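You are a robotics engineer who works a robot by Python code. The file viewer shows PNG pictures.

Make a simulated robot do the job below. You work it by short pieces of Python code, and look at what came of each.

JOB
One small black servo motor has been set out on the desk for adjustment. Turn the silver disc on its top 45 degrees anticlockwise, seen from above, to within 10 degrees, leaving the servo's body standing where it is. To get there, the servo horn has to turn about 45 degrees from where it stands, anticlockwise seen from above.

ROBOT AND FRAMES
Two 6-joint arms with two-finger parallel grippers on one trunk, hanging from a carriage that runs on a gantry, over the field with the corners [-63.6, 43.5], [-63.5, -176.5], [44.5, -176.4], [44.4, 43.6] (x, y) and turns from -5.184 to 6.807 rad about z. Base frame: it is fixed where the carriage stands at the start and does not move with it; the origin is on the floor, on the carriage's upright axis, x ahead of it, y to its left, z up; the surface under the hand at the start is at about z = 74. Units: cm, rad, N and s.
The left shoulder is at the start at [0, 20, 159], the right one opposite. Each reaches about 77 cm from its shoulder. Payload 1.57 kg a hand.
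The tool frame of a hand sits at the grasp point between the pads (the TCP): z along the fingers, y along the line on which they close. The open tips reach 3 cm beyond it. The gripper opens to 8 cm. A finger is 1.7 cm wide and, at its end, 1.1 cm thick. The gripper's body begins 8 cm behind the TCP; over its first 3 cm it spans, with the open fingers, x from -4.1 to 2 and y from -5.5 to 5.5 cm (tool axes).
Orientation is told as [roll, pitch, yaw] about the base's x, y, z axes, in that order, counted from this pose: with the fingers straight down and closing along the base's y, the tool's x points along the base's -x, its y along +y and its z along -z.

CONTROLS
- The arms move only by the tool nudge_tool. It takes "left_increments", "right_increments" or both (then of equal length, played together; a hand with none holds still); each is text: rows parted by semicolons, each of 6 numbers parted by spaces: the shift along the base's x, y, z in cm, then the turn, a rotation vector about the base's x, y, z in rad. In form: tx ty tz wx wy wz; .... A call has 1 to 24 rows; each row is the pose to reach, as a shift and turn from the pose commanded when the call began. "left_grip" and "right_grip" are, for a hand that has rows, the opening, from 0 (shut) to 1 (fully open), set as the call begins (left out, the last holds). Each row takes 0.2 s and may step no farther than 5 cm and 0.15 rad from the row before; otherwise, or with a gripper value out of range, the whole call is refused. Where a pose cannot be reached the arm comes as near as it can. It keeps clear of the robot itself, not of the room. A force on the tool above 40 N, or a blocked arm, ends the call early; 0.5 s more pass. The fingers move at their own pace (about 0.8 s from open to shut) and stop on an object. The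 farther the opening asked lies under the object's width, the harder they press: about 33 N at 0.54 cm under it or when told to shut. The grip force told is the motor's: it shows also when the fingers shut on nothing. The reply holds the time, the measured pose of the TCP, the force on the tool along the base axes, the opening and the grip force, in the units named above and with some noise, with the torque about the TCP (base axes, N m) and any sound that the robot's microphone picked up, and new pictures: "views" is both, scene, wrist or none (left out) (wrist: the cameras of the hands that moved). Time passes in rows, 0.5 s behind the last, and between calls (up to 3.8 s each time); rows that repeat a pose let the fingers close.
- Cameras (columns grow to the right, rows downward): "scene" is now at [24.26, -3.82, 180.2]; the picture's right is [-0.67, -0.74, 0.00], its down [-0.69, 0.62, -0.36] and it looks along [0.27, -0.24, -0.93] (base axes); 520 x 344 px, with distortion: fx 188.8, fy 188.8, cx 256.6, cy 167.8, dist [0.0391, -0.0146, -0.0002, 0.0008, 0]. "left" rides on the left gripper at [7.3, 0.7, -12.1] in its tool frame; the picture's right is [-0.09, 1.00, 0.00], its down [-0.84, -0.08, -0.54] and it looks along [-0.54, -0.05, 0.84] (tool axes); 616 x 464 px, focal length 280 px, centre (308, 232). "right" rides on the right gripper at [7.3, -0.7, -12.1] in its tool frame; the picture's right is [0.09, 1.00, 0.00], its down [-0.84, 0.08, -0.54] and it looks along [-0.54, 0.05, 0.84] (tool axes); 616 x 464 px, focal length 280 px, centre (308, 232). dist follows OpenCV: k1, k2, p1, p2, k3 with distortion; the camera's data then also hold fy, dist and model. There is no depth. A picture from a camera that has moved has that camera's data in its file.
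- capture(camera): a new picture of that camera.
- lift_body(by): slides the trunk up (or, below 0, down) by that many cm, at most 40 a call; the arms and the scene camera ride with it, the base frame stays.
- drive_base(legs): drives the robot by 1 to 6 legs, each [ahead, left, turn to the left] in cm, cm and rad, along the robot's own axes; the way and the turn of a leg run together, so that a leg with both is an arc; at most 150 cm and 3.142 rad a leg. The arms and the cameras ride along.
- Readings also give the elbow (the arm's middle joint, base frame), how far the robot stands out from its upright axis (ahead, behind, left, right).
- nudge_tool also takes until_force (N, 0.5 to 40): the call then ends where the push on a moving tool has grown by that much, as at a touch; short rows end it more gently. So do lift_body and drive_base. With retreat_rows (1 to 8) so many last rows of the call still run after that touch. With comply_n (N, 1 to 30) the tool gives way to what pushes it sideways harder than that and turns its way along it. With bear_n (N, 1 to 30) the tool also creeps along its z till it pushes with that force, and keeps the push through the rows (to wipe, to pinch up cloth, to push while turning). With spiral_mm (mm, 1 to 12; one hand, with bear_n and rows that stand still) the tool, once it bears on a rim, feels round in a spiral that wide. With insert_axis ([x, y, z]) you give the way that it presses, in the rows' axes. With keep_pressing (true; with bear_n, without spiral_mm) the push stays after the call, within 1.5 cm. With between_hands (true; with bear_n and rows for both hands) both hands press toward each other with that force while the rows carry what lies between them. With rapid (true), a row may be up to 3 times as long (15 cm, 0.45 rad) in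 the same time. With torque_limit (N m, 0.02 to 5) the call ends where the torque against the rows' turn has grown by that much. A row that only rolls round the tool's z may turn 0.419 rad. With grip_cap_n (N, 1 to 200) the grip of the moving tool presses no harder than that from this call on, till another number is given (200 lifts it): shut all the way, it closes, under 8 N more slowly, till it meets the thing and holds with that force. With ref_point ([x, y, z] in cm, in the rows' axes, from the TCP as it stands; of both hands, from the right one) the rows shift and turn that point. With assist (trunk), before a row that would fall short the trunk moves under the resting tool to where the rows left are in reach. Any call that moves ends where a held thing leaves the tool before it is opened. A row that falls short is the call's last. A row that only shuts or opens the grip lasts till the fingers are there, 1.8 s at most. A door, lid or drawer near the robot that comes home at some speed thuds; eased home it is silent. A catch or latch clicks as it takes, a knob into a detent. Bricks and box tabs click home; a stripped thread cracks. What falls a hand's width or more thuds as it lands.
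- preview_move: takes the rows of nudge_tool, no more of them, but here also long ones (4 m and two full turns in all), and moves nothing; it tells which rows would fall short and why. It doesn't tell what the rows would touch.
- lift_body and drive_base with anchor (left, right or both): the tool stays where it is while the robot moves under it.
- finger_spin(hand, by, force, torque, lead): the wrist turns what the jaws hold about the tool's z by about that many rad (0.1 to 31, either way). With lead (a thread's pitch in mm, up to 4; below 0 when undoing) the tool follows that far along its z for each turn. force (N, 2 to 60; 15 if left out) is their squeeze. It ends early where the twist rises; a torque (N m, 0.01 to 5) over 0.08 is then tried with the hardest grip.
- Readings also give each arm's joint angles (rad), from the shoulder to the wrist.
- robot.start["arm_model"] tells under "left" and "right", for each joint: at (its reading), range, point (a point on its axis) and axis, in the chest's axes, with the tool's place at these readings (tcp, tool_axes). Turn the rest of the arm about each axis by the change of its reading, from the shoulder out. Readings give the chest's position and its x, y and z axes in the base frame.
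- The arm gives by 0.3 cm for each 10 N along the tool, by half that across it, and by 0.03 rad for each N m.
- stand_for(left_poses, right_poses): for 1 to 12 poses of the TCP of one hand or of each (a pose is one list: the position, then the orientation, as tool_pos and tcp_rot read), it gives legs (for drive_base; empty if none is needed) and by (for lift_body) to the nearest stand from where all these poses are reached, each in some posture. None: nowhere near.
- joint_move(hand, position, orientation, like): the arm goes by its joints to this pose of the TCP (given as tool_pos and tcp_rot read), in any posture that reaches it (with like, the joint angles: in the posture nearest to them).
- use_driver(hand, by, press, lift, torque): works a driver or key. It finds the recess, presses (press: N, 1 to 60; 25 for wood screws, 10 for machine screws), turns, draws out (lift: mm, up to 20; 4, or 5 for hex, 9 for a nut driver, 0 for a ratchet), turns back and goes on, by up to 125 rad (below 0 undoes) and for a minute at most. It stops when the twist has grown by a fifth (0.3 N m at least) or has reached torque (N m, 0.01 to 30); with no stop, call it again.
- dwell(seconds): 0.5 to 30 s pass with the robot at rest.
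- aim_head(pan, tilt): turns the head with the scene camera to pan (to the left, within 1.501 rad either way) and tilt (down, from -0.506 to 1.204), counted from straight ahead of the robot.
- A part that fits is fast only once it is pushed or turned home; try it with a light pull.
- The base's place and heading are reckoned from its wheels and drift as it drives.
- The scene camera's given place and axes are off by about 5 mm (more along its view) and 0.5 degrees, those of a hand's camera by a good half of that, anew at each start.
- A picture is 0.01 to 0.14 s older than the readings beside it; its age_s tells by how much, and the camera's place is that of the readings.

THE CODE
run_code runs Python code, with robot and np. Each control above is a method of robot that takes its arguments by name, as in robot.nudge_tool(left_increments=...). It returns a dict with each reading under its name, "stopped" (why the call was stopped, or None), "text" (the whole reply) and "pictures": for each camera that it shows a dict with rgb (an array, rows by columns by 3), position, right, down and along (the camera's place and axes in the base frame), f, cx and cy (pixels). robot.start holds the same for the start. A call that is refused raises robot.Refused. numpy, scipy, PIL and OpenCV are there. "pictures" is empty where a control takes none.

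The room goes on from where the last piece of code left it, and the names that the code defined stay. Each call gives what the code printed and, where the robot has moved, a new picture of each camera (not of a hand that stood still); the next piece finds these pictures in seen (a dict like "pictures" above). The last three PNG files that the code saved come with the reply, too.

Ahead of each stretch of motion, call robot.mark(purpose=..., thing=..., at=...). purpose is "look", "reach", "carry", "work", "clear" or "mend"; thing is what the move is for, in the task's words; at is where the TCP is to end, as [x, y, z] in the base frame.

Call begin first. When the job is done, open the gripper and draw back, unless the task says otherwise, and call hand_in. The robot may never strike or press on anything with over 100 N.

Request:
begin()

```text
The code runs in /workdir/runs/start0.
clock: 0.0
left_tool_pos: [27.24, 4.05, 93.01]
left_tcp_rot: [0.001, -0.001, -0.001]
left_contact_force: [0.0, 0.7, 0.3]
left_wrist_torque: [0.03, -0.01, 0.0]
left_opening: 8.01
left_gripper_force: 0.1
left_joint angles: [-0.529, 0.391, 0.0, 0.538, 0.0, -0.929, 0.529]
left_elbow: [12.47, 12.58, 131.87]
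right_tool_pos: [37.31, -25.47, 97.52]
right_tcp_rot: [0.0, -0.001, 0.001]
right_contact_force: [-0.5, -0.1, 0.4]
right_wrist_torque: [-0.03, 0.02, -0.02]
right_opening: 8.0
right_gripper_force: 0.1
right_joint angles: [0.147, 0.614, 0.0, 0.346, 0.002, -0.96, -0.148]
right_elbow: [19.93, -22.82, 136.22]
trunk travel left (down, up): [-59.0, 4.6]
robot x, y, heading: [0.14, 0.17, 0.004]
stands out: [41.4, 9.4, 28.6, 31.0]
chest position: [0.01, -0.05, 159.04]
chest axes: [[1.0, 0.0, 0.0], [0.0, 1.0, 0.0], [0.0, 0.0, 1.0]]
head pan, tilt: [-0.731, 1.201]
at 0 s; pictures: scene, right, left
```

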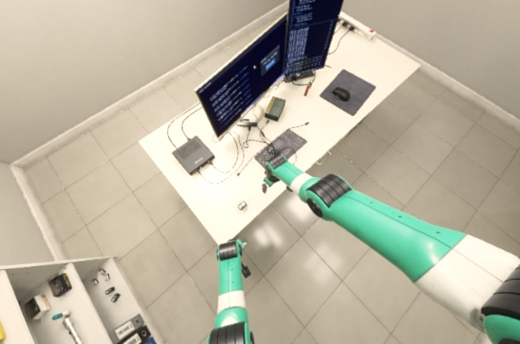

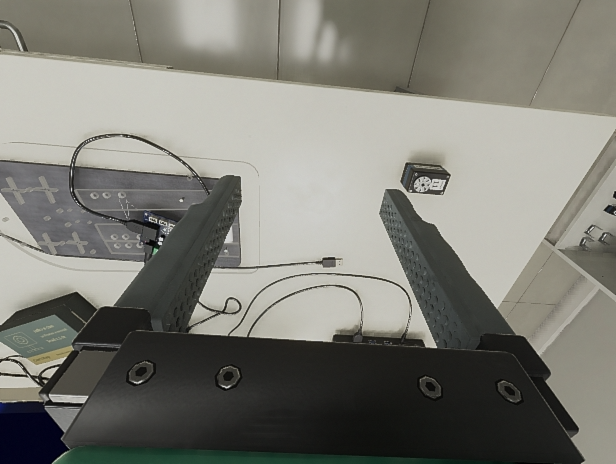

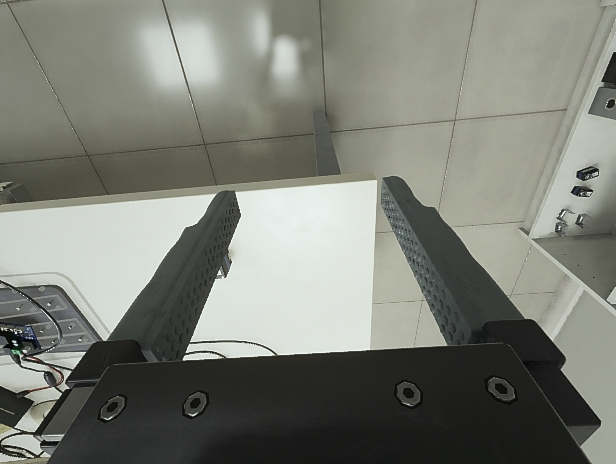

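```python
from PIL import Image
import cv2
S=robot.start
print(S.keys())
P=S['pictures']
for k,v in P.items():
    print(k,{a:(b if a!='rgb' else b.shape) for a,b in v.items()})
print(S['arm_model'])
def crop(p,box,sc,name):
    im=Image.fromarray(p['rgb']).crop(box)
    im=im.resize((im.width*sc,im.height*sc),Image.LANCZOS); im.save(name)
crop(P['right'],(390,145,470,215),10,'a.png')
crop(P['scene'],(210,180,280,240),10,'b.png')
crop(P['left'],(190,230,260,300),10,'c.png')
```

```text
dict_keys(['stopped', 'text', 'clock', 'left_tool_pos', 'left_tcp_rot', 'left_contact_force', 'left_wrist_torque', 'left_opening', 'left_gripper_force', 'left_joint angles', 'left_elbow', 'right_tool_pos', 'right_tcp_rot', 'right_contact_force', 'right_wrist_torque', 'right_opening', 'right_gripper_force', 'right_joint angles', 'right_elbow', 'trunk travel left (down, up)', 'robot x, y, heading', 'stands out', 'chest position', 'chest axes', 'head pan, tilt', 'pictures', 'arm_model'])
scene {'position': array([ 24.26,  -3.82, 180.2 ]), 'right': array([-0.6683, -0.7439,  0.    ]), 'down': array([-0.6933,  0.6229, -0.3624]), 'along': array([ 0.2695, -0.2422, -0.932 ]), 'f': 188.8, 'cx': 256.6, 'cy': 167.8, 'fy': 188.8, 'dist': array([ 0.0391, -0.0146, -0.0002,  0.0008,  0.    ]), 'model': 'radial', 'age_s': 0.035, 'rgb': (344, 520, 3)}
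right {'position': array([ 29.92, -26.2 , 109.58]), 'right': array([-0.0924,  0.9957,  0.0015]), 'down': array([0.8358, 0.0767, 0.5436]), 'along': array([ 0.5412,  0.0515, -0.8394]), 'f': 279.6, 'cx': 308.0, 'cy': 232.0, 'age_s': 0.045, 'rgb': (464, 616, 3)}
left {'position': array([ 19.83,   5.02, 105.28]), 'right': array([0.0929, 0.9957, 0.0024]), 'down': array([ 0.8363, -0.0793,  0.5425]), 'along': array([ 0.5404, -0.0483, -0.8401]), 'f': 279.6, 'cx': 308.0, 'cy': 232.0, 'age_s': 0.041, 'rgb': (464, 616, 3)}
{'left': {'at': [-0.52866, 0.3913, 0.0, 0.53704, 0.00017, -0.92834, 0.52814], 'range': [[-1.8675, 1.8675], [-1.15192, 2.16421], [0.0, 0.0], [0.03491, 2.56563], [-2.86234, 2.86234], [-0.95993, 2.00713], [-3.00197, 3.00197]], 'point': [[0.0, 19.96, 9.52], [0.0, 19.96, 0.0], [2.99, 18.21, -8.4], [12.64, 12.57, -26.72], [16.12, 10.54, -33.91], [27.17, 4.09, -43.48], [27.17, 4.09, -50.48]], 'axis': [[0.0, 0.0, 1.0], [-0.5044, -0.8635, 0.0], [0.0, 0.0, 0.0], [-0.5044, -0.8635, 0.0], [-0.6914, 0.4038, 0.5991], [-0.5043, -0.8636, 0.0002], [0.0, 0.0002, 1.0]], 'slides': [False, False, False, False, False, False, False], 'tcp': [27.17, 4.08, -65.98], 'tool_axes': [[-1.0, 0.0005, 0.0], [0.0005, 1.0, -0.0002], [0.0, -0.0002, -1.0]]}, 'right': {'at': [0.14696, 0.61523, 0.0, 0.3461, 0.00087, -0.95993, -0.14765], 'range': [[-1.8675, 1.8675], [-1.15192, 2.16421], [0.0, 0.0], [0.03491, 2.56563], [-2.86234, 2.86234], [-0.95993, 2.00713], [-3.00197, 3.00197]], 'point': [[0.0, -19.96, 9.52], [0.0, -19.96, 0.0], [5.19, -20.73, -7.42], [19.99, -22.92, -22.81], [24.2, -23.54, -29.85], [37.17, -25.46, -39.01], [37.18, -25.46, -46.01]], 'axis': [[0.0, 0.0, -1.0], [-0.1465, -0.9892, 0.0], [0.0, 0.0, 0.0], [-0.1465, -0.9892, 0.0], [0.8111, -0.1201, -0.5725], [-0.147, -0.9891, -0.0007], [0.0014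, 0.0005, -1.0]], 'slides': [False, False, False, False, False, False, False], 'tcp': [37.2, -25.45, -61.51], 'tool_axes': [[-1.0, -0.0002, -0.0014], [-0.0002, 1.0, 0.0005], [0.0014, 0.0005, -1.0]]}}
at 0 s; pictures: a.png, b.png, c.png
```

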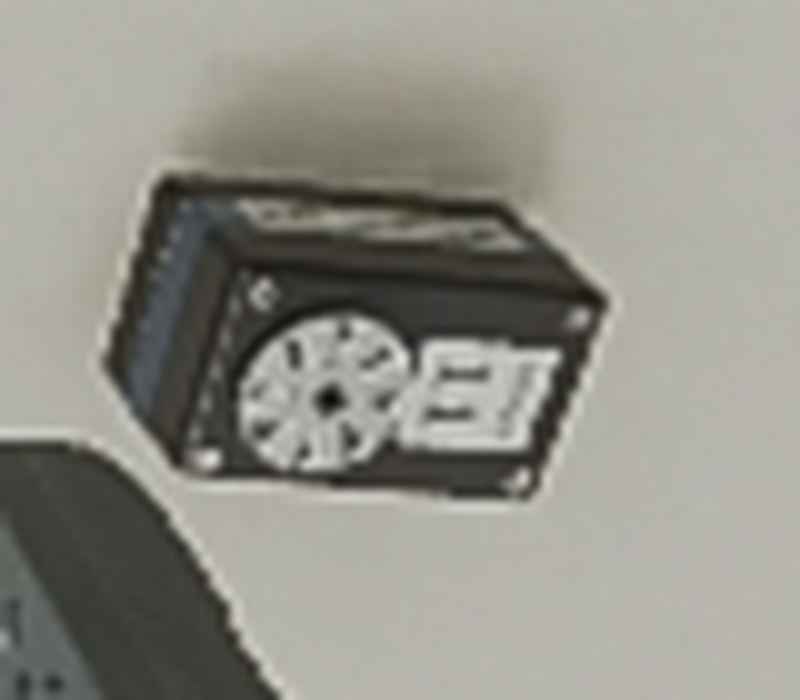

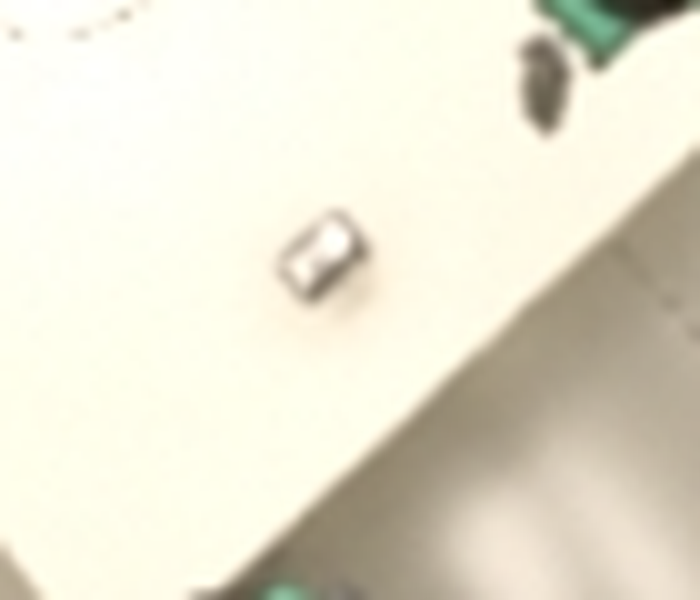

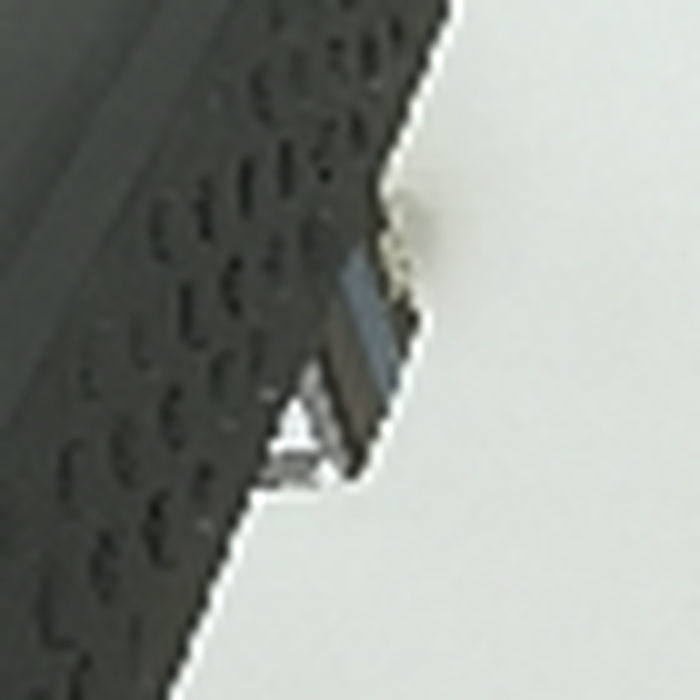

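```python
def ray(p,u,v):
    if 'dist' in p:
        K=np.array([[p['f'],0,p['cx']],[0,p['fy'],p['cy']],[0,0,1]])
        x,y=cv2.undistortPoints(np.array([[[u,v]]],float),K,np.array(p['dist'])).ravel()
    else:
        x=(u-p['cx'])/p['f']; y=(v-p['cy'])/p['f']
    d=p['along']+x*p['right']+y*p['down']
    return np.array(p['position']),d/np.linalg.norm(d)
def onz(p,u,v,z):
    o,d=ray(p,u,v); return o+d*(z-o[2])/d[2]
def tri(rs):
    A=np.zeros((3,3));b=np.zeros(3)
    for o,d in rs:
        M=np.eye(3)-np.outer(d,d);A+=M;b+=M@o
    x=np.linalg.solve(A,b)
    return x,[np.linalg.norm(np.cross(x-o,d)) for o,d in rs]
def proj(p,X):
    X=np.array(X,float)-p['position']
    z=X@p['along']
    return np.stack([p['cx']+p['f']*(X@p['right'])/z,p['cy']+p['f']*(X@p['down'])/z],-1)
np.set_printoptions(precision=3,suppress=True)
R=P['right'];L=P['left'];C=P['scene']
r=lambda a,b:(390+a/10-.5,145+b/10-.5)
print('disc',tri([ray(R,*r(328,395)),ray(C,210+33.8-.5,180+23.8-.5)]))
print('far +y top corner',tri([ray(R,*r(535,500)),ray(L,190+35.5-.5,230+48.3-.5)]))
for z in (77,77.5,78):
  print(z,[onz(R,*r(*c),z) for c in [(240,255),(607,300),(535,500),(178,468),(328,395)]])
print([onz(R,*r(*c),74) for c in [(165,178),(505,200),(105,360)]])
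print('desk edge',onz(R,0,52,74),onz(R,610,117,74),onz(L,376,179,74),onz(L,2,211,74))
```

```text
disc (array([ 42.815, -11.091,  77.67 ]), [np.float64(0.5740568616427234), np.float64(0.5740568616427333)])
far +y top corner (array([43.386, -7.99 , 77.884]), [np.float64(0.09640094763249182), np.float64(0.09640094763250424)])
77 [array([ 40.821, -12.27 ,  77.   ]), array([40.969, -7.616, 77.   ]), array([43.662, -7.545, 77.   ]), array([ 43.645, -12.218,  77.   ]), array([ 42.501, -10.633,  77.   ])]
77.5 [array([ 40.654, -12.484,  77.5  ]), array([40.799, -7.902, 77.5  ]), array([43.451, -7.831, 77.5  ]), array([ 43.434, -12.433,  77.5  ]), array([ 42.308, -10.872,  77.5  ])]
78 [array([ 40.486, -12.698,  78.   ]), array([40.63 , -8.187, 78.   ]), array([43.24 , -8.117, 78.   ]), array([ 43.224, -12.647,  78.   ]), array([ 42.115, -11.111,  78.   ])]
[array([ 40.891, -12.274,  74.   ]), array([40.771, -7.746, 74.   ]), array([ 43.441, -12.37 ,  74.   ])]
desk edge [ 33.054 -58.903  74.   ] [33.193 10.522 74.   ] [33.256 11.954 74.   ] [ 33.14  -35.061  74.   ]
at 0 s; pictures: none, as the robot has not moved
```

```python
from scipy.spatial.transform import Rotation as Rot
R0=np.diag([-1.,1,-1])
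def rpy2R(r): return Rot.from_euler('xyz',r).as_matrix()@R0
def R2rpy(M): return Rot.from_matrix(M@R0.T).as_euler('xyz')
crop(P['right'],(150,160,270,300),6,'a.png')
crop(P['right'],(365,170,485,310),6,'b.png')
def leftR(a):
    z=np.array([0,-np.cos(a),-np.sin(a)]);x=np.array([0,np.sin(a),-np.cos(a)]);return np.c_[x,np.cross(z,x),z]
for a in (40,45,50):
    M=leftR(np.radians(a)); tl=np.array([42.1,-8.9,75.6])-3*M[:,2]
    lp=[list(tl)+list(R2rpy(M))]
    rp=[[42.1,-11.1,80.4,0,0,np.radians(y)] for y in (67.5,112.5)]
    o=robot.stand_for(left_poses=lp*2,right_poses=rp)
    print(a,lp,o if o is None else o.get('text',o))
```

```text
40 [[np.float64(42.1), np.float64(-6.601866670643066), np.float64(77.52836282905962), np.float64(0.0), np.float64(-0.8726646259971649), np.float64(-1.5707963267948966)]] legs: None
by: None
45 [[np.float64(42.1), np.float64(-6.7786796564403575), np.float64(77.72132034355964), np.float64(0.0), np.float64(-0.7853981633974485), np.float64(-1.5707963267948966)]] legs: None
by: None
50 [[np.float64(42.1), np.float64(-6.971637170940382), np.float64(77.89813332935692), np.float64(0.0), np.float64(-0.6981317007977319), np.float64(-1.5707963267948966)]] legs: None
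by: None
at 0 s; pictures: scene, a.png, b.png
```

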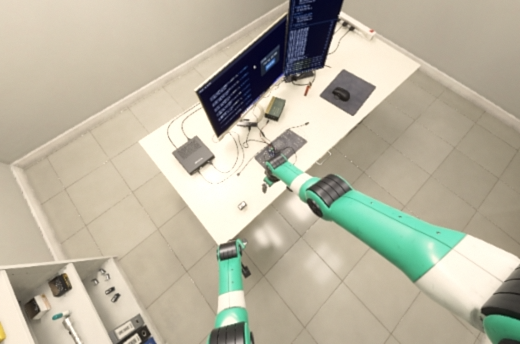

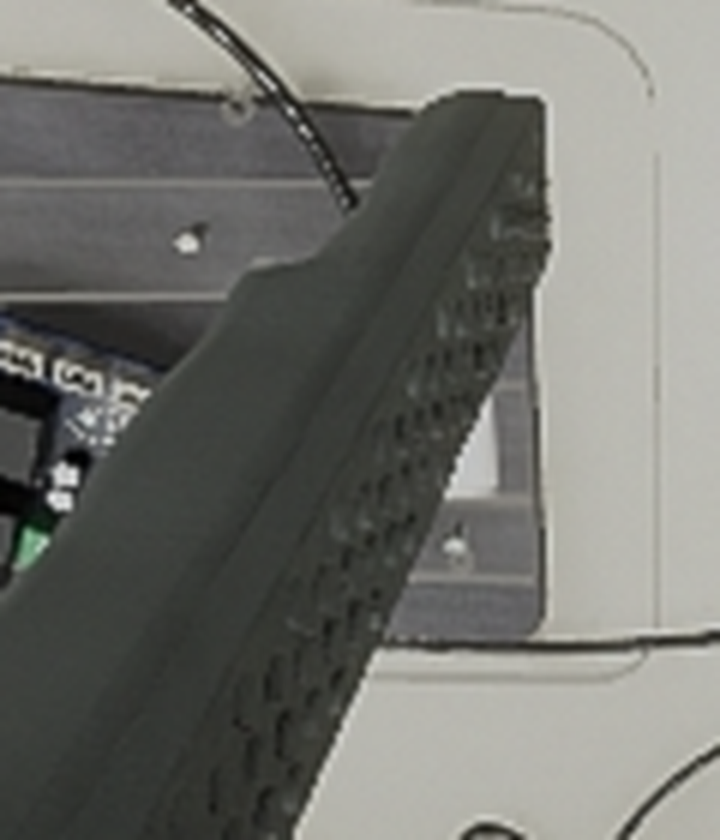

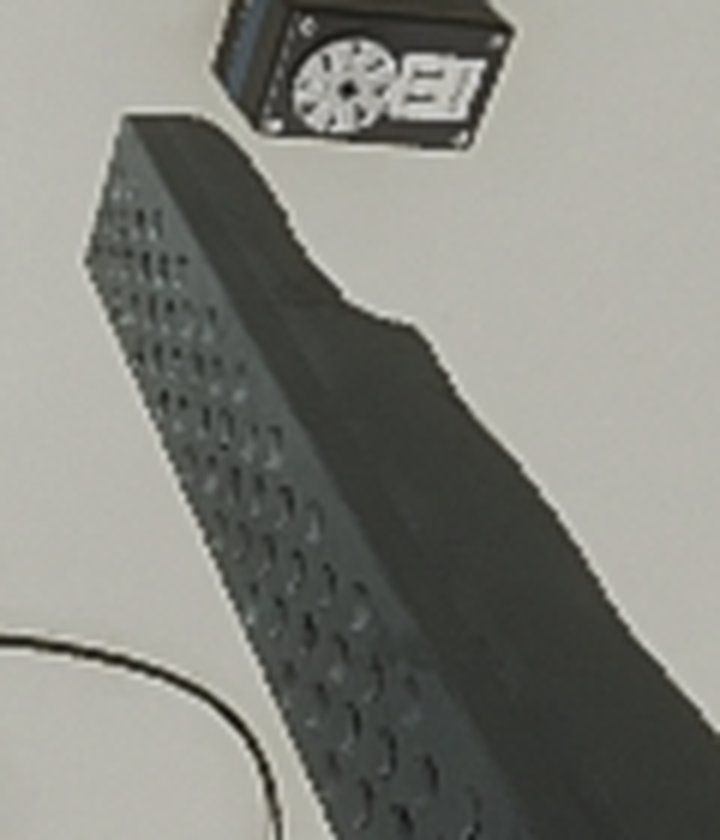

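```python
from scipy.optimize import least_squares
AM=S['arm_model']
def fk(h,q,pts=False):
    m=AM[h];Rm=np.eye(3);t=np.zeros(3);out=[]
    for i in range(7):
        ax=np.array(m['axis'][i]);p=np.array(m['point'][i])
        out.append(Rm@p+t)
        if np.linalg.norm(ax)<.5: continue
        Ri=cv2.Rodrigues(ax/np.linalg.norm(ax)*(q[i]-m['at'][i]))[0]
        t=t+Rm@(p-Ri@p);Rm=Rm@Ri
    pos=Rm@np.array(m['tcp'])+t;M=Rm@np.array(m['tool_axes']).T
    return (pos,M,np.array(out)) if pts else (pos,M)
IDX=[0,1,3,4,5,6]
def ik(h,pos,M,q0):
    rg=np.array(AM[h]['range'])[IDX]
    def full(x):
        q=np.zeros(7);q[IDX]=x;return q
    def res(x):
        p,Mm=fk(h,full(x));return np.r_[p-pos,20*Rot.from_matrix(Mm@M.T).as_rotvec()]
    s=least_squares(res,np.clip(np.array(q0)[IDX],rg[:,0]+1e-4,rg[:,1]-1e-4),bounds=(rg[:,0],rg[:,1]),max_nfev=100)
    return full(s.x),np.linalg.norm(s.fun)
for a in (40,45,50,55,60):
    M=leftR(np.radians(a)); tl=np.array([42.1,-8.9,75.6])-3*M[:,2]
    lp=[[float(v) for v in list(tl)+list(R2rpy(M))]]
    rp=[[42.1,-11.1,80.4,0,0,float(np.radians(y))] for y in (67.5,112.5)]
    print(a,'L',robot.stand_for(left_poses=lp)['text'].replace('\n',' '),'| both',robot.stand_for(left_poses=lp,right_poses=rp[:1])['text'].replace('\n',' '))
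print('R',robot.stand_for(right_poses=rp)['text'])
print('L vertical',robot.stand_for(left_poses=rp)['text'])
# fingertip corners in tool frame
Mr=rpy2R(S['right_tcp_rot']);pr=np.array(S['right_tool_pos'])
for (u,v),yy in [((150+543/6-.5,160+98/6-.5),-4),((150+549/6-.5,160+250/6-.5),-4),((365+125/6-.5,170+117/6-.5),4),((365+85/6-.5,170+260/6-.5),4)]:
    o,d=ray(R,u,v);o=Mr.T@(o-pr);d=Mr.T@d
    print(o+d*(yy-o[1])/d[1])
```

```text
40 L legs: [[7.5, 0.0, 0.0]] by: -50.0 | both legs: None by: None
45 L legs: [[7.5, -7.5, 0.0]] by: -40.0 | both legs: None by: None
50 L legs: [[7.5, -7.5, 0.0]] by: -40.0 | both legs: [[44.09, -0.02, 0.0]] by: -20.0
55 L legs: [[7.5, -7.5, 0.0]] by: -40.0 | both legs: [[44.09, -0.02, 0.0]] by: -20.0
60 L legs: [[7.5, -7.5, 0.0]] by: -40.0 | both legs: [[44.09, -0.02, 0.0]] by: -20.0
R legs: [[44.09, -0.02, 0.0]]
by: -20.0
L vertical legs: [[44.1, -22.52, 0.0]]
by: -20.0
[ 1.114 -4.     3.003]
[-0.481 -4.     2.983]
[1.579 4.    1.783]
[0.075 4.    1.853]
at 0 s; pictures: scene
```

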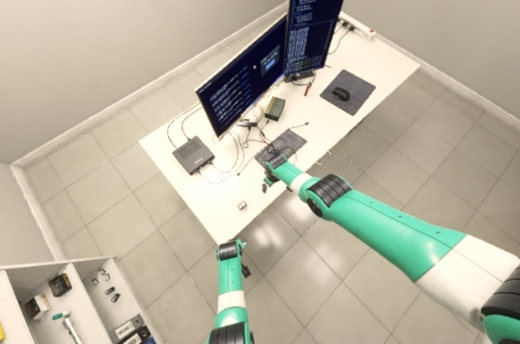

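```python
def chestT(bx,by,th,zs):
    return Rot.from_euler('z',th).as_matrix(),np.array([bx,by,zs])
def ikw(h,pos,M,st,q0):
    Rc,c=chestT(*st);return ik(h,Rc.T@(np.array(pos)-c),Rc.T@M,q0)
def allsol(h,pos,M,st,n=14):
    rg=np.array(AM[h]['range']);rs=np.random.RandomState(0);sol=[]
    for k in range(n):
        q0=np.array(AM[h]['at']) if k==0 else rs.uniform(rg[:,0],rg[:,1])
        q,e=ikw(h,pos,M,st,q0)
        if e<0.02 and not any(np.abs(q-s).max()<.05 for s in sol): sol.append(q)
    return sol
def show(h,pos,M,st):
    Rc,c=chestT(*st);rg=np.array(AM[h]['range'])
    for q in allsol(h,pos,M,st):
        pts=fk(h,q,True)[2]
        print('  ',h,q,'margin %.2f'%np.min(np.minimum(q-rg[:,0],rg[:,1]-q)[IDX]),'elbow',Rc@pts[3]+c)
for st,a in [((44.1,0,0,139),50),((44.1,0,0,141),45),((44.1,0,0.3,141),45),((42,0,0.6,141),40),((30,-16,0,147.8),50)]:
    print(st,a)
    M=leftR(np.radians(a)); tl=np.array([42.1,-8.9,75.6])-3*M[:,2]
    show('left',tl,M,st)
    show('right',[42.1,-11.1,80.4],rpy2R([0,0,np.pi/2]),st)
```

```text
(44.1, 0, 0, 139) 50
   left [-1.729 -0.324  0.     1.401 -0.266 -0.397  0.368] margin 0.14 elbow [ 45.119  26.364 109.229]
   right [ 1.349 -1.046  0.     1.896  0.    -0.85  -2.92 ] margin 0.08 elbow [ 38.7     3.979 120.933]
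(44.1, 0, 0, 141) 45
   left [-1.753 -0.282  0.     1.174 -0.841 -0.172  0.963] margin 0.11 elbow [ 45.036  25.08  110.979]
   right [ 1.349 -0.995  0.     1.793  0.    -0.798 -2.92 ] margin 0.08 elbow [ 38.909   3.05  121.707]
(44.1, 0, 0.3, 141) 45
   left [-1.496 -0.291  0.     1.181  1.089 -0.296 -1.341] margin 0.37 elbow [ 36.19   24.173 111.029]
   left [-1.496 -0.291  0.     1.181 -2.051  0.297  1.798] margin 0.37 elbow [ 36.187  24.171 111.029]
   right [ 1.09  -1.036  0.     1.763  0.    -0.727 -2.361] margin 0.12 elbow [ 32.854  -1.767 122.686]
(42, 0, 0.6, 141) 40
   left [-1.074 -0.175  0.     0.987  1.251 -0.801 -2.023] margin 0.16 elbow [ 28.974  17.369 110.595]
   left [-1.074 -0.175  0.     0.986 -1.891  0.801  1.118] margin 0.79 elbow [ 28.973  17.368 110.595]
   right [ 1.048 -1.057  0.     1.744  0.    -0.687 -2.019] margin 0.10 elbow [ 30.985  -5.75  123.195]
(30, -16, 0, 147.8) 50
   left [ 0.284  0.083  0.     0.347  0.907 -0.901 -2.605] margin 0.06 elbow [ 35.615   5.591 117.898]
   left [ 0.284  0.083  0.     0.347 -2.235  0.901  0.536] margin 0.31 elbow [ 35.608   5.593 117.896]
   left [ 0.284  0.167  0.     0.155 -2.161  0.837  0.421] margin 0.12 elbow [ 38.004   6.293 118.494]
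   right [-1.118  0.235  0.     0.725  0.    -0.96  -0.453] margin 0.00 elbow [ 34.51  -26.695 119.121]
at 0 s; pictures: none, as the robot has not moved
```

```python
aL=np.radians(50);ML=leftR(aL)
tl=np.array([42.1,-9.0,75.8])-3*ML[:,2]
wl=tl-22.5*ML[:,2];wr=np.array([42.1,-11.1,102.85])
for th in (-.4,-.5,-.6,-.7):
  for rL in (7,8.5):
    def res(x):
        l=x+20*np.array([-np.sin(th),np.cos(th)]);r_=x-20*np.array([-np.sin(th),np.cos(th)])
        return [np.linalg.norm(l-wl[:2])-rL,np.linalg.norm(r_-wr[:2])-28.3]
    b=least_squares(res,[26,-6]).x
    V=np.array([[np.sin(th),-(1-np.cos(th))],[1-np.cos(th),np.sin(th)]])/th
    st=(b[0],b[1],th,148.1)
    print(st,rL,'leg',np.linalg.solve(V,b))
    show('left',tl,ML,st)
    show('right',[42.1,-11.1,80.35],rpy2R([0,0,np.radians(67.5)]),st)
```

```text
(np.float64(27.40842003140132), np.float64(-9.870114890838893), -0.4, 148.1) 7 leg [29.016 -4.256]
   left [ 0.239 -0.146  0.     0.636  1.169 -0.761 -2.402] margin 0.20 elbow [ 34.093   8.685 117.651]
   left [ 0.24  -0.146  0.     0.636 -1.973  0.761  0.739] margin 0.60 elbow [ 34.093   8.684 117.651]
   right [-1.052  0.29   0.     0.613  0.    -0.903 -0.526] margin 0.06 elbow [ 29.073 -21.048 120.035]
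(np.float64(26.271651056315346), np.float64(-8.271750821546519), -0.4, 148.1) 8.5 leg [27.575 -2.907]
   left [ 0.075 -0.099  0.     0.591 -1.86   0.689  0.782] margin 0.56 elbow [ 34.367   9.998 117.633]
   left [ 0.074 -0.099  0.     0.591  1.282 -0.688 -2.359] margin 0.27 elbow [ 34.367   9.998 117.633]
   right [-0.983  0.291  0.     0.612  0.    -0.903 -0.595] margin 0.06 elbow [ 28.416 -20.12  120.036]
(np.float64(26.534716571012652), np.float64(-6.5166423002870175), -0.5, 148.1) 7 leg [27.609  0.253]
   left [-0.041 -0.146  0.     0.636 -1.695  0.589  0.813] margin 0.60 elbow [ 35.148  11.567 117.652]
   left [-0.041 -0.147  0.     0.637  1.447 -0.589 -2.328] margin 0.37 elbow [ 35.147  11.568 117.652]
   right [-0.975  0.291  0.     0.612  0.    -0.903 -0.703] margin 0.06 elbow [ 27.527 -18.599 120.036]
(np.float64(25.790151417564264), np.float64(-4.957335691109591), -0.5, 148.1) 8.5 leg [26.49   1.594]
   left [-0.153 -0.099  0.     0.591 -1.606  0.536  0.825] margin 0.56 elbow [ 35.62   12.352 117.633]
   left [-0.154 -0.099  0.     0.592  1.536 -0.536 -2.315] margin 0.42 elbow [ 35.619  12.353 117.633]
   right [-0.914  0.291  0.     0.612  0.    -0.903 -0.764] margin 0.06 elbow [ 27.097 -17.694 120.037]
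(np.float64(26.55046979359775), np.float64(-3.558590453000638), -0.6, 148.1) 7 leg [26.817  4.514]
   left [-0.31  -0.147  0.     0.637 -1.352  0.416  0.796] margin 0.60 elbow [ 37.128  13.798 117.652]
   left [-0.311 -0.147  0.     0.637  1.789 -0.416 -2.344] margin 0.54 elbow [ 37.127  13.8   117.652]
   right [-0.922  0.291  0.     0.612  0.    -0.903 -0.857] margin 0.06 elbow [ 26.551 -16.279 120.037]
(np.float64(26.091218468752114), np.float64(-2.0438544444326125), -0.6, 148.1) 8.5 leg [25.917  5.845]
   left [-0.377 -0.099  0.     0.591 -1.28   0.385  0.781] margin 0.56 elbow [ 37.537  14.159 117.633]
   left [-0.377 -0.099  0.     0.592  1.861 -0.385 -2.359] margin 0.56 elbow [ 37.536  14.161 117.633]
   right [-0.866  0.291  0.     0.612  0.    -0.903 -0.913] margin 0.06 elbow [ 26.287 -15.4   120.038]
(np.float64(27.20391823815065), np.float64(-1.2010635544315145), -0.7, 148.1) 7 leg [26.504  8.37 ]
   left [-0.573 -0.147  0.     0.637 -0.803  0.265  0.554] margin 0.60 elbow [ 39.725  15.147 117.652]
   left [-0.573 -0.147  0.     0.637  2.337 -0.265 -2.585] margin 0.42 elbow [ 39.724  15.149 117.652]
   right [-0.891  0.291  0.     0.612  0.    -0.903 -0.987] margin 0.06 elbow [ 26.01  -14.212 120.038]
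(np.float64(26.955564824894967), np.float64(0.2882644612843097), -0.7, 148.1) 8.5 leg [25.745  9.711]
   left [-0.597 -0.1    0.     0.592 -0.759  0.256  0.53 ] margin 0.56 elbow [ 39.893  15.252 117.633]
   left [-0.597 -0.1    0.     0.592  2.381 -0.255 -2.609] margin 0.39 elbow [ 39.893  15.254 117.633]
   right [-0.838  0.291  0.     0.612  0.    -0.903 -1.04 ] margin 0.06 elbow [ 25.868 -13.348 120.039]
at 0 s; pictures: none, as the robot has not moved
```

```python
for z in (78,82,86): print(z,onz(C,218,138,z),onz(C,284,72,z),onz(C,325,66,z))
for z in (105,110,115): print(z,onz(C,196,91,z))
print('green box',onz(C,275,108,80),'router',onz(C,193,155,78),'clamp',onz(C,255,122,82))
Rc,c=chestT(26.3,-6,-.5,0)
print(Rc@np.array(S['right_tool_pos'])+c,Rc@np.array(S['left_tool_pos'])+c)
crop(C,(150,40,350,240),5,'a.png')
```

```text
78 [ 84.42  -25.839  78.   ] [ 95.38  -94.011  78.   ] [  79.48  -119.749   78.   ]
82 [ 82.066 -24.977  82.   ] [ 92.596 -90.481  82.   ] [  77.319 -115.211   82.   ]
86 [ 79.711 -24.115  86.   ] [ 89.812 -86.951  86.   ] [  75.158 -110.674   86.   ]
105 [ 97.146 -28.363 105.   ]
110 [ 92.3   -26.731 110.   ]
115 [ 87.454 -25.099 115.   ]
green box [ 76.134 -66.404  80.   ] router [85.141 -7.712 78.   ] clamp [ 75.782 -48.788  82.   ]
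[ 46.832 -46.239  97.52 ] [ 52.147 -15.505  93.01 ]
at 0 s; pictures: a.png
```

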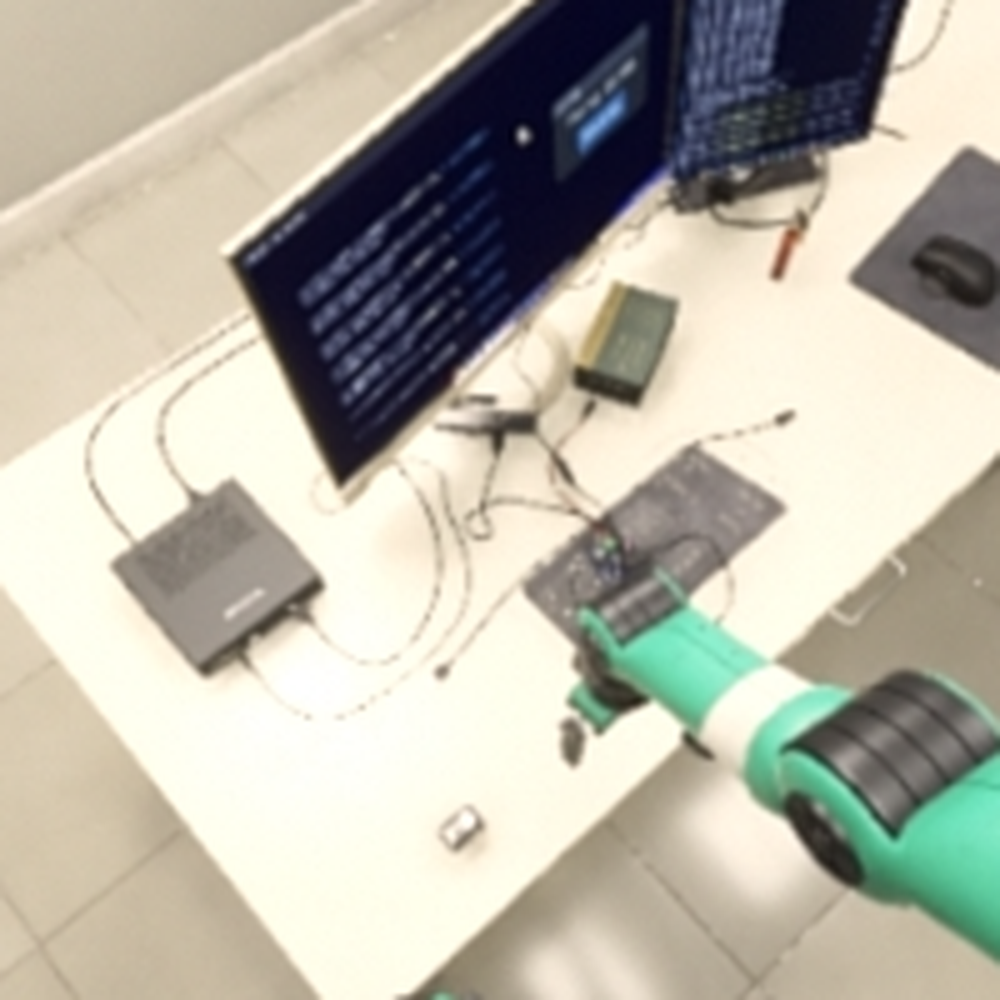

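```python
robot.mark(purpose="reach",thing="servo motor",at=[42.1,-11.1,80.4])
o=robot.drive_base(legs=[[27.1,0.5,-0.5]])
print(o['text'])
```

```text
clock: 2.1
left_tool_pos: [51.67, -15.79, 92.99]
left_tcp_rot: [0.001, 0.0, -0.507]
left_contact_force: [0.1, -0.3, -0.1]
left_wrist_torque: [0.01, 0.0, 0.0]
left_opening: 8.01
left_gripper_force: 0.1
left_joint angles: [-0.529, 0.391, 0.0, 0.536, 0.0, -0.929, 0.529]
left_elbow: [43.03, -0.97, 132.47]
right_tool_pos: [46.14, -46.48, 97.55]
right_tcp_rot: [0.0, 0.0, -0.507]
right_contact_force: [0.0, -0.3, -0.2]
right_wrist_torque: [-0.01, -0.01, -0.02]
right_opening: 8.0
right_gripper_force: 0.1
right_joint angles: [0.147, 0.614, 0.0, 0.346, 0.002, -0.96, -0.148]
right_elbow: [32.4, -35.75, 136.37]
trunk travel left (down, up): [-59.0, 4.6]
robot x, y, heading: [25.9, -6.28, -0.51]
stands out: [41.4, 9.4, 28.6, 31.0]
chest position: [26.1, -6.28, 158.99]
chest axes: [[0.8741, -0.4857, 0.0], [0.4857, 0.8741, 0.0], [0.0, 0.0, 1.0]]
head pan, tilt: [-0.731, 1.201]
at 2 s; pictures: scene, right, left
```

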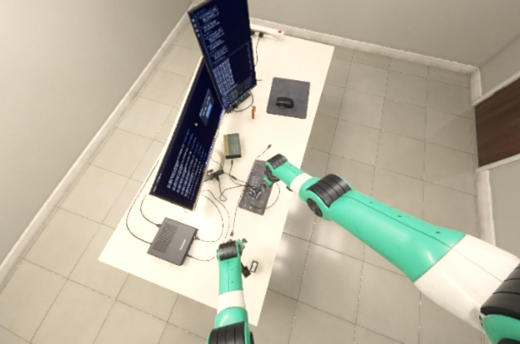

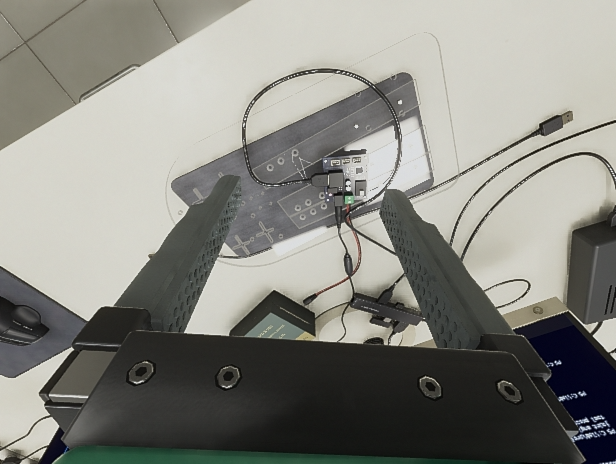

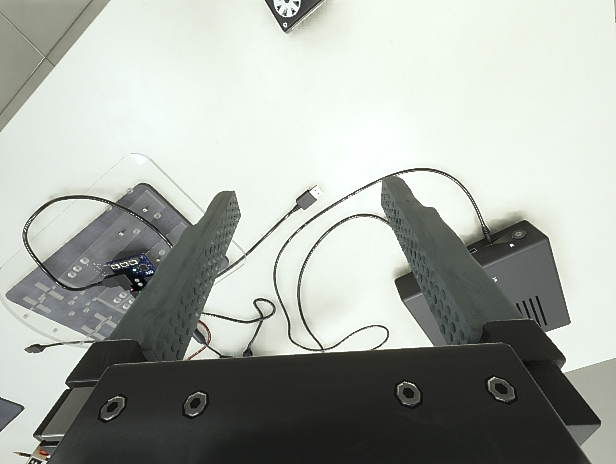

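```python
P1=dict(seen);o1=o
L1=P1['left']
crop(L1,(255,0,335,45),12,'a.png')
print(onz(L1,287,3,77.7), tri([ray(L1,287,3),ray(R,*r(328,395))]))
def pose(o,h): return np.array(o[h+'_tool_pos']),rpy2R(o[h+'_tcp_rot'])
def rows(p0,M0,poses):
    return '; '.join(' '.join('%.4f'%v for v in np.r_[p-p0,Rot.from_matrix(M@M0.T).as_rotvec()]) for p,M in poses)
# model offsets
st=(26.0,-6.28,-0.507,159.0);Rc,c=chestT(*st)
for h in('left','right'):
    p,M=fk(h,o[h+'_joint angles']);print(h,Rc@p+c,o[h+'_tool_pos'])
dz=159-148.2
qL,e=ikw('left',tl+[0,0,dz],ML,st,[0,-.1,0,.6,1.4,-.6,-2.3]);print(qL,e)
qR,e=ikw('right',np.array([42.1,-11.1,80.35+dz]),rpy2R([0,0,np.radians(67.5)]),st,[-1,.3,0,.6,0,-.9,-.7]);print(qR,e)
def jpath(h,q0,q1,n):
    q0=np.array(q0);out=[]
    for k in range(1,n+1):
        s=k/n;s=0.5*s+0.5*(3*s*s-2*s**3)
        p,M=fk(h,q0+(q1-q0)*s);out.append((Rc@p+c,Rc@M))
    return out
n=14
pl=jpath('left',o['left_joint angles'],qL,n);pr_=jpath('right',o['right_joint angles'],qR,n)
for a,b in zip(pl,pr_): print(a[0],R2rpy(a[1]),b[0],R2rpy(b[1]))
```

```text
[ 42.111 -11.211  77.7  ] (array([ 42.123, -11.18 ,  78.061]), [np.float64(0.05067157305721833), np.float64(0.05067157305720986)])
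left [ 51.688 -15.845  92.993] [51.67, -15.79, 92.99]
right [ 46.11  -46.527  97.442] [46.14, -46.48, 97.55]
[-0.025 -0.124  0.     0.604  1.455 -0.592 -2.347] 2.140787424638594e-11
[-0.962  0.33   0.     0.537  0.    -0.866 -0.723] 1.099859666297895e-14
[ 50.791 -15.226  92.383] [-0.042  0.026 -0.571] [ 46.878 -44.884  97.127] [ 0.002 -0.    -0.435]
[ 49.656 -14.51   91.696] [-0.104  0.044 -0.654] [ 47.744 -42.706  96.722] [ 0.001 -0.    -0.34 ]
[ 48.373 -13.78   91.021] [-0.18   0.043 -0.748] [ 48.573 -40.07   96.247] [ 0.001 -0.    -0.227]
[ 47.047 -13.097  90.429] [-0.261  0.015 -0.845] [ 49.243 -37.067  95.721] [ 0.001 -0.    -0.099]
[ 45.783 -12.492  89.962] [-0.337 -0.043 -0.937] [ 49.653 -33.806  95.162] [ 0.001 -0.     0.039]
[ 44.673 -11.961  89.629] [-0.395 -0.129 -1.019] [ 49.732 -30.412  94.59 ] [ 0.001 -0.     0.186]
[ 43.78  -11.468  89.415] [-0.427 -0.234 -1.09 ] [ 49.453 -27.014  94.021] [ 0.001 -0.     0.335]
[ 43.126 -10.968  89.288] [-0.428 -0.346 -1.154] [ 48.824 -23.737  93.468] [ 0.001 -0.     0.485]
[ 42.695 -10.415  89.212] [-0.397 -0.453 -1.218] [ 47.896 -20.691  92.947] [ 0.    -0.     0.631]
[42.439 -9.787 89.156] [-0.337 -0.546 -1.287] [ 46.748 -17.964  92.467] [ 0.   -0.    0.77]
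[42.297 -9.089 89.099] [-0.254 -0.617 -1.363] [ 45.481 -15.618  92.04 ] [ 0.    -0.     0.898]
[42.215 -8.36  89.034] [-0.161 -0.664 -1.441] [ 44.21  -13.687  91.673] [ 0.    -0.     1.011]
[42.154 -7.662 88.963] [-0.072 -0.689 -1.513] [ 43.046 -12.181  91.374] [ 0.    -0.     1.106]
[42.1   -7.072 88.898] [ 0.    -0.698 -1.571] [ 42.1  -11.1   91.15] [-0.    -0.     1.178]
at 2 s; pictures: a.png
```

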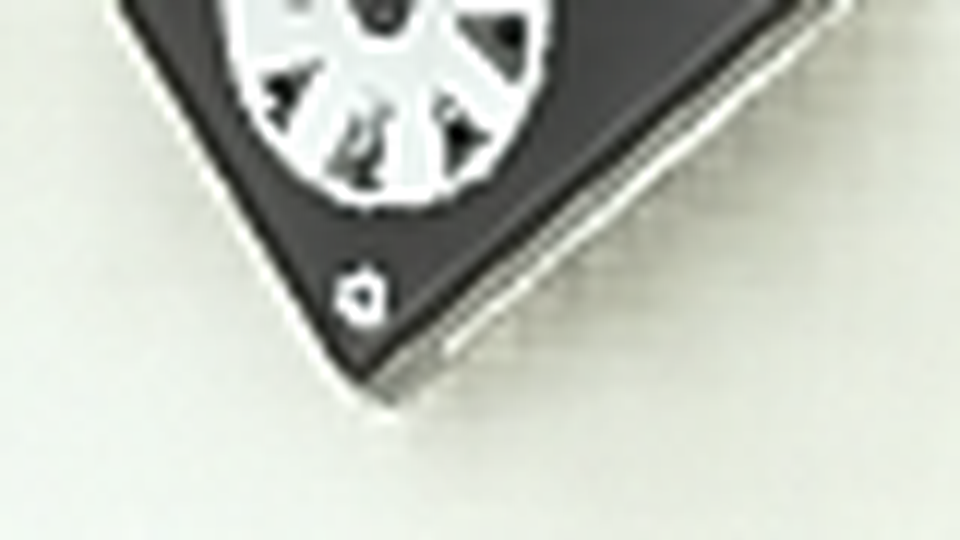

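```python
tl=np.array([42.0,-8.9,75.9])-3*ML[:,2]
dz=159-148.4
qL,e=ikw('left',tl+[0,0,dz],ML,st,qL);print(qL,e)
qR,e=ikw('right',np.array([42.0,-11.15,80.55+dz]),rpy2R([0,0,np.radians(67.5)]),st,qR);print(qR,e)
n=16
pl=jpath('left',o['left_joint angles'],qL,n);pr_=jpath('right',o['right_joint angles'],qR,n)
rl=rows(*pose(o,'left'),pl);rr=rows(*pose(o,'right'),pr_)
print(robot.preview_move(left_increments=rl,right_increments=rr)['text'])
```

```text
[-0.02  -0.12   0.     0.587  1.47  -0.592 -2.37 ] 1.0796827295497355e-11
[-0.962  0.321  0.     0.552  0.    -0.873 -0.723] 1.625489784314524e-14
every row is in reach
at 2 s; pictures: scene
```

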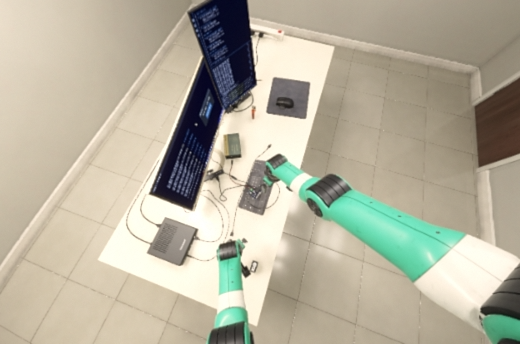

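```python
robot.mark(purpose="reach",thing="servo motor: body (left hand) and silver disc (right hand)",at=[42.0,-11.15,80.5])
o=robot.nudge_tool(left_increments=rl,right_increments=rr,left_grip=0.62,right_grip=0.42)
print(o['text'])
```

```text
clock: 5.7
left_tool_pos: [42.1, -7.01, 88.91]
left_tcp_rot: [0.006, -0.694, -1.576]
left_contact_force: [-0.3, 0.5, -0.6]
left_wrist_torque: [-0.01, 0.01, 0.0]
left_opening: 5.0
left_gripper_force: 0.2
left_joint angles: [-0.037, -0.12, 0.0, 0.595, 1.468, -0.581, -2.356]
left_elbow: [35.38, 11.44, 128.33]
right_tool_pos: [42.01, -11.14, 91.08]
right_tcp_rot: [0.001, 0.004, 1.181]
right_contact_force: [-0.1, 0.1, 1.0]
right_wrist_torque: [0.04, 0.02, 0.01]
right_opening: 3.4
right_gripper_force: 0.0
right_joint angles: [-0.962, 0.325, 0.0, 0.543, -0.005, -0.869, -0.724]
right_elbow: [27.79, -18.09, 131.59]
left joints allow a turn about the tool's z of: [0.524, -5.411]
right joints allow a turn about the tool's z of: [3.665, -2.269]
trunk travel left (down, up): [-59.0, 4.6]
robot x, y, heading: [25.95, -6.3, -0.51]
stands out: [28.6, 9.4, 26.5, 28.7]
chest position: [26.15, -6.3, 158.99]
chest axes: [[0.8739, -0.4861, 0.0], [0.4861, 0.8739, 0.0], [0.0, 0.0, 1.0]]
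head pan, tilt: [-0.731, 1.201]
at 6 s; pictures: scene, right, left
```

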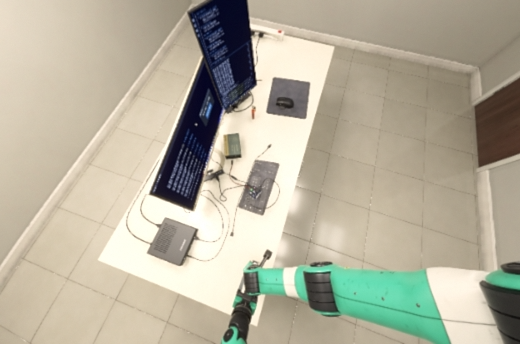

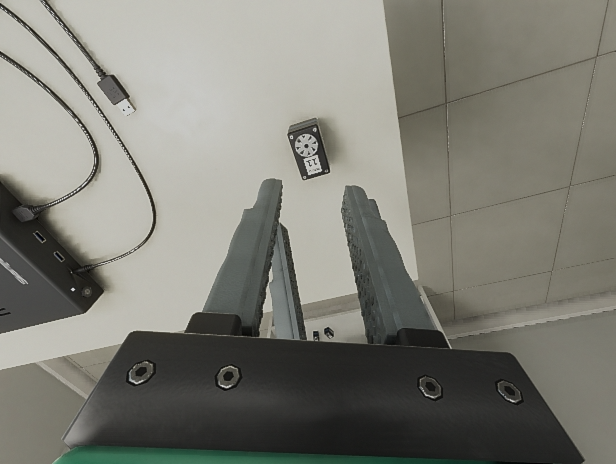

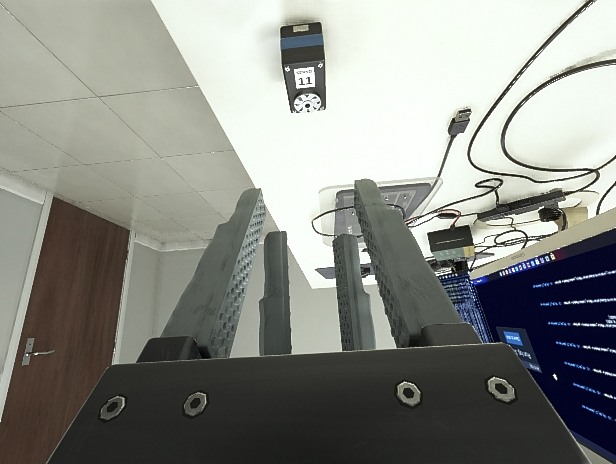

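```python
o2=o
def avgcap(cam,n=6):
    ps=[];os_=[]
    for i in range(n):
        oo=robot.capture(camera=cam);ps.append(oo['pictures'][cam]);os_.append(oo)
    p=dict(ps[0])
    p['rgb']=np.mean([q['rgb'].astype(float) for q in ps],0).round().astype(np.uint8)
    for k in('position','right','down','along'): p[k]=np.mean([q[k] for q in ps],0)
    p['sd']=np.std([q['position'] for q in ps],0)
    p['o']=os_
    return p
R2=avgcap('right');L2=avgcap('left')
print(R2['o'][0]['text']);print(R2['position'],R2['sd'],L2['position'],L2['sd'])
crop(R2,(255,110,375,215),8,'a.png')
crop(L2,(255,12,355,122),8,'b.png')
crop(L2,(230,170,390,270),6,'c.png')
```

```text
taken
[ 39.96 -18.18 103.24] [0. 0. 0.] [42.75  6.57 93.44] [0. 0. 0.]
at 6 s; pictures: a.png, b.png, c.png
```

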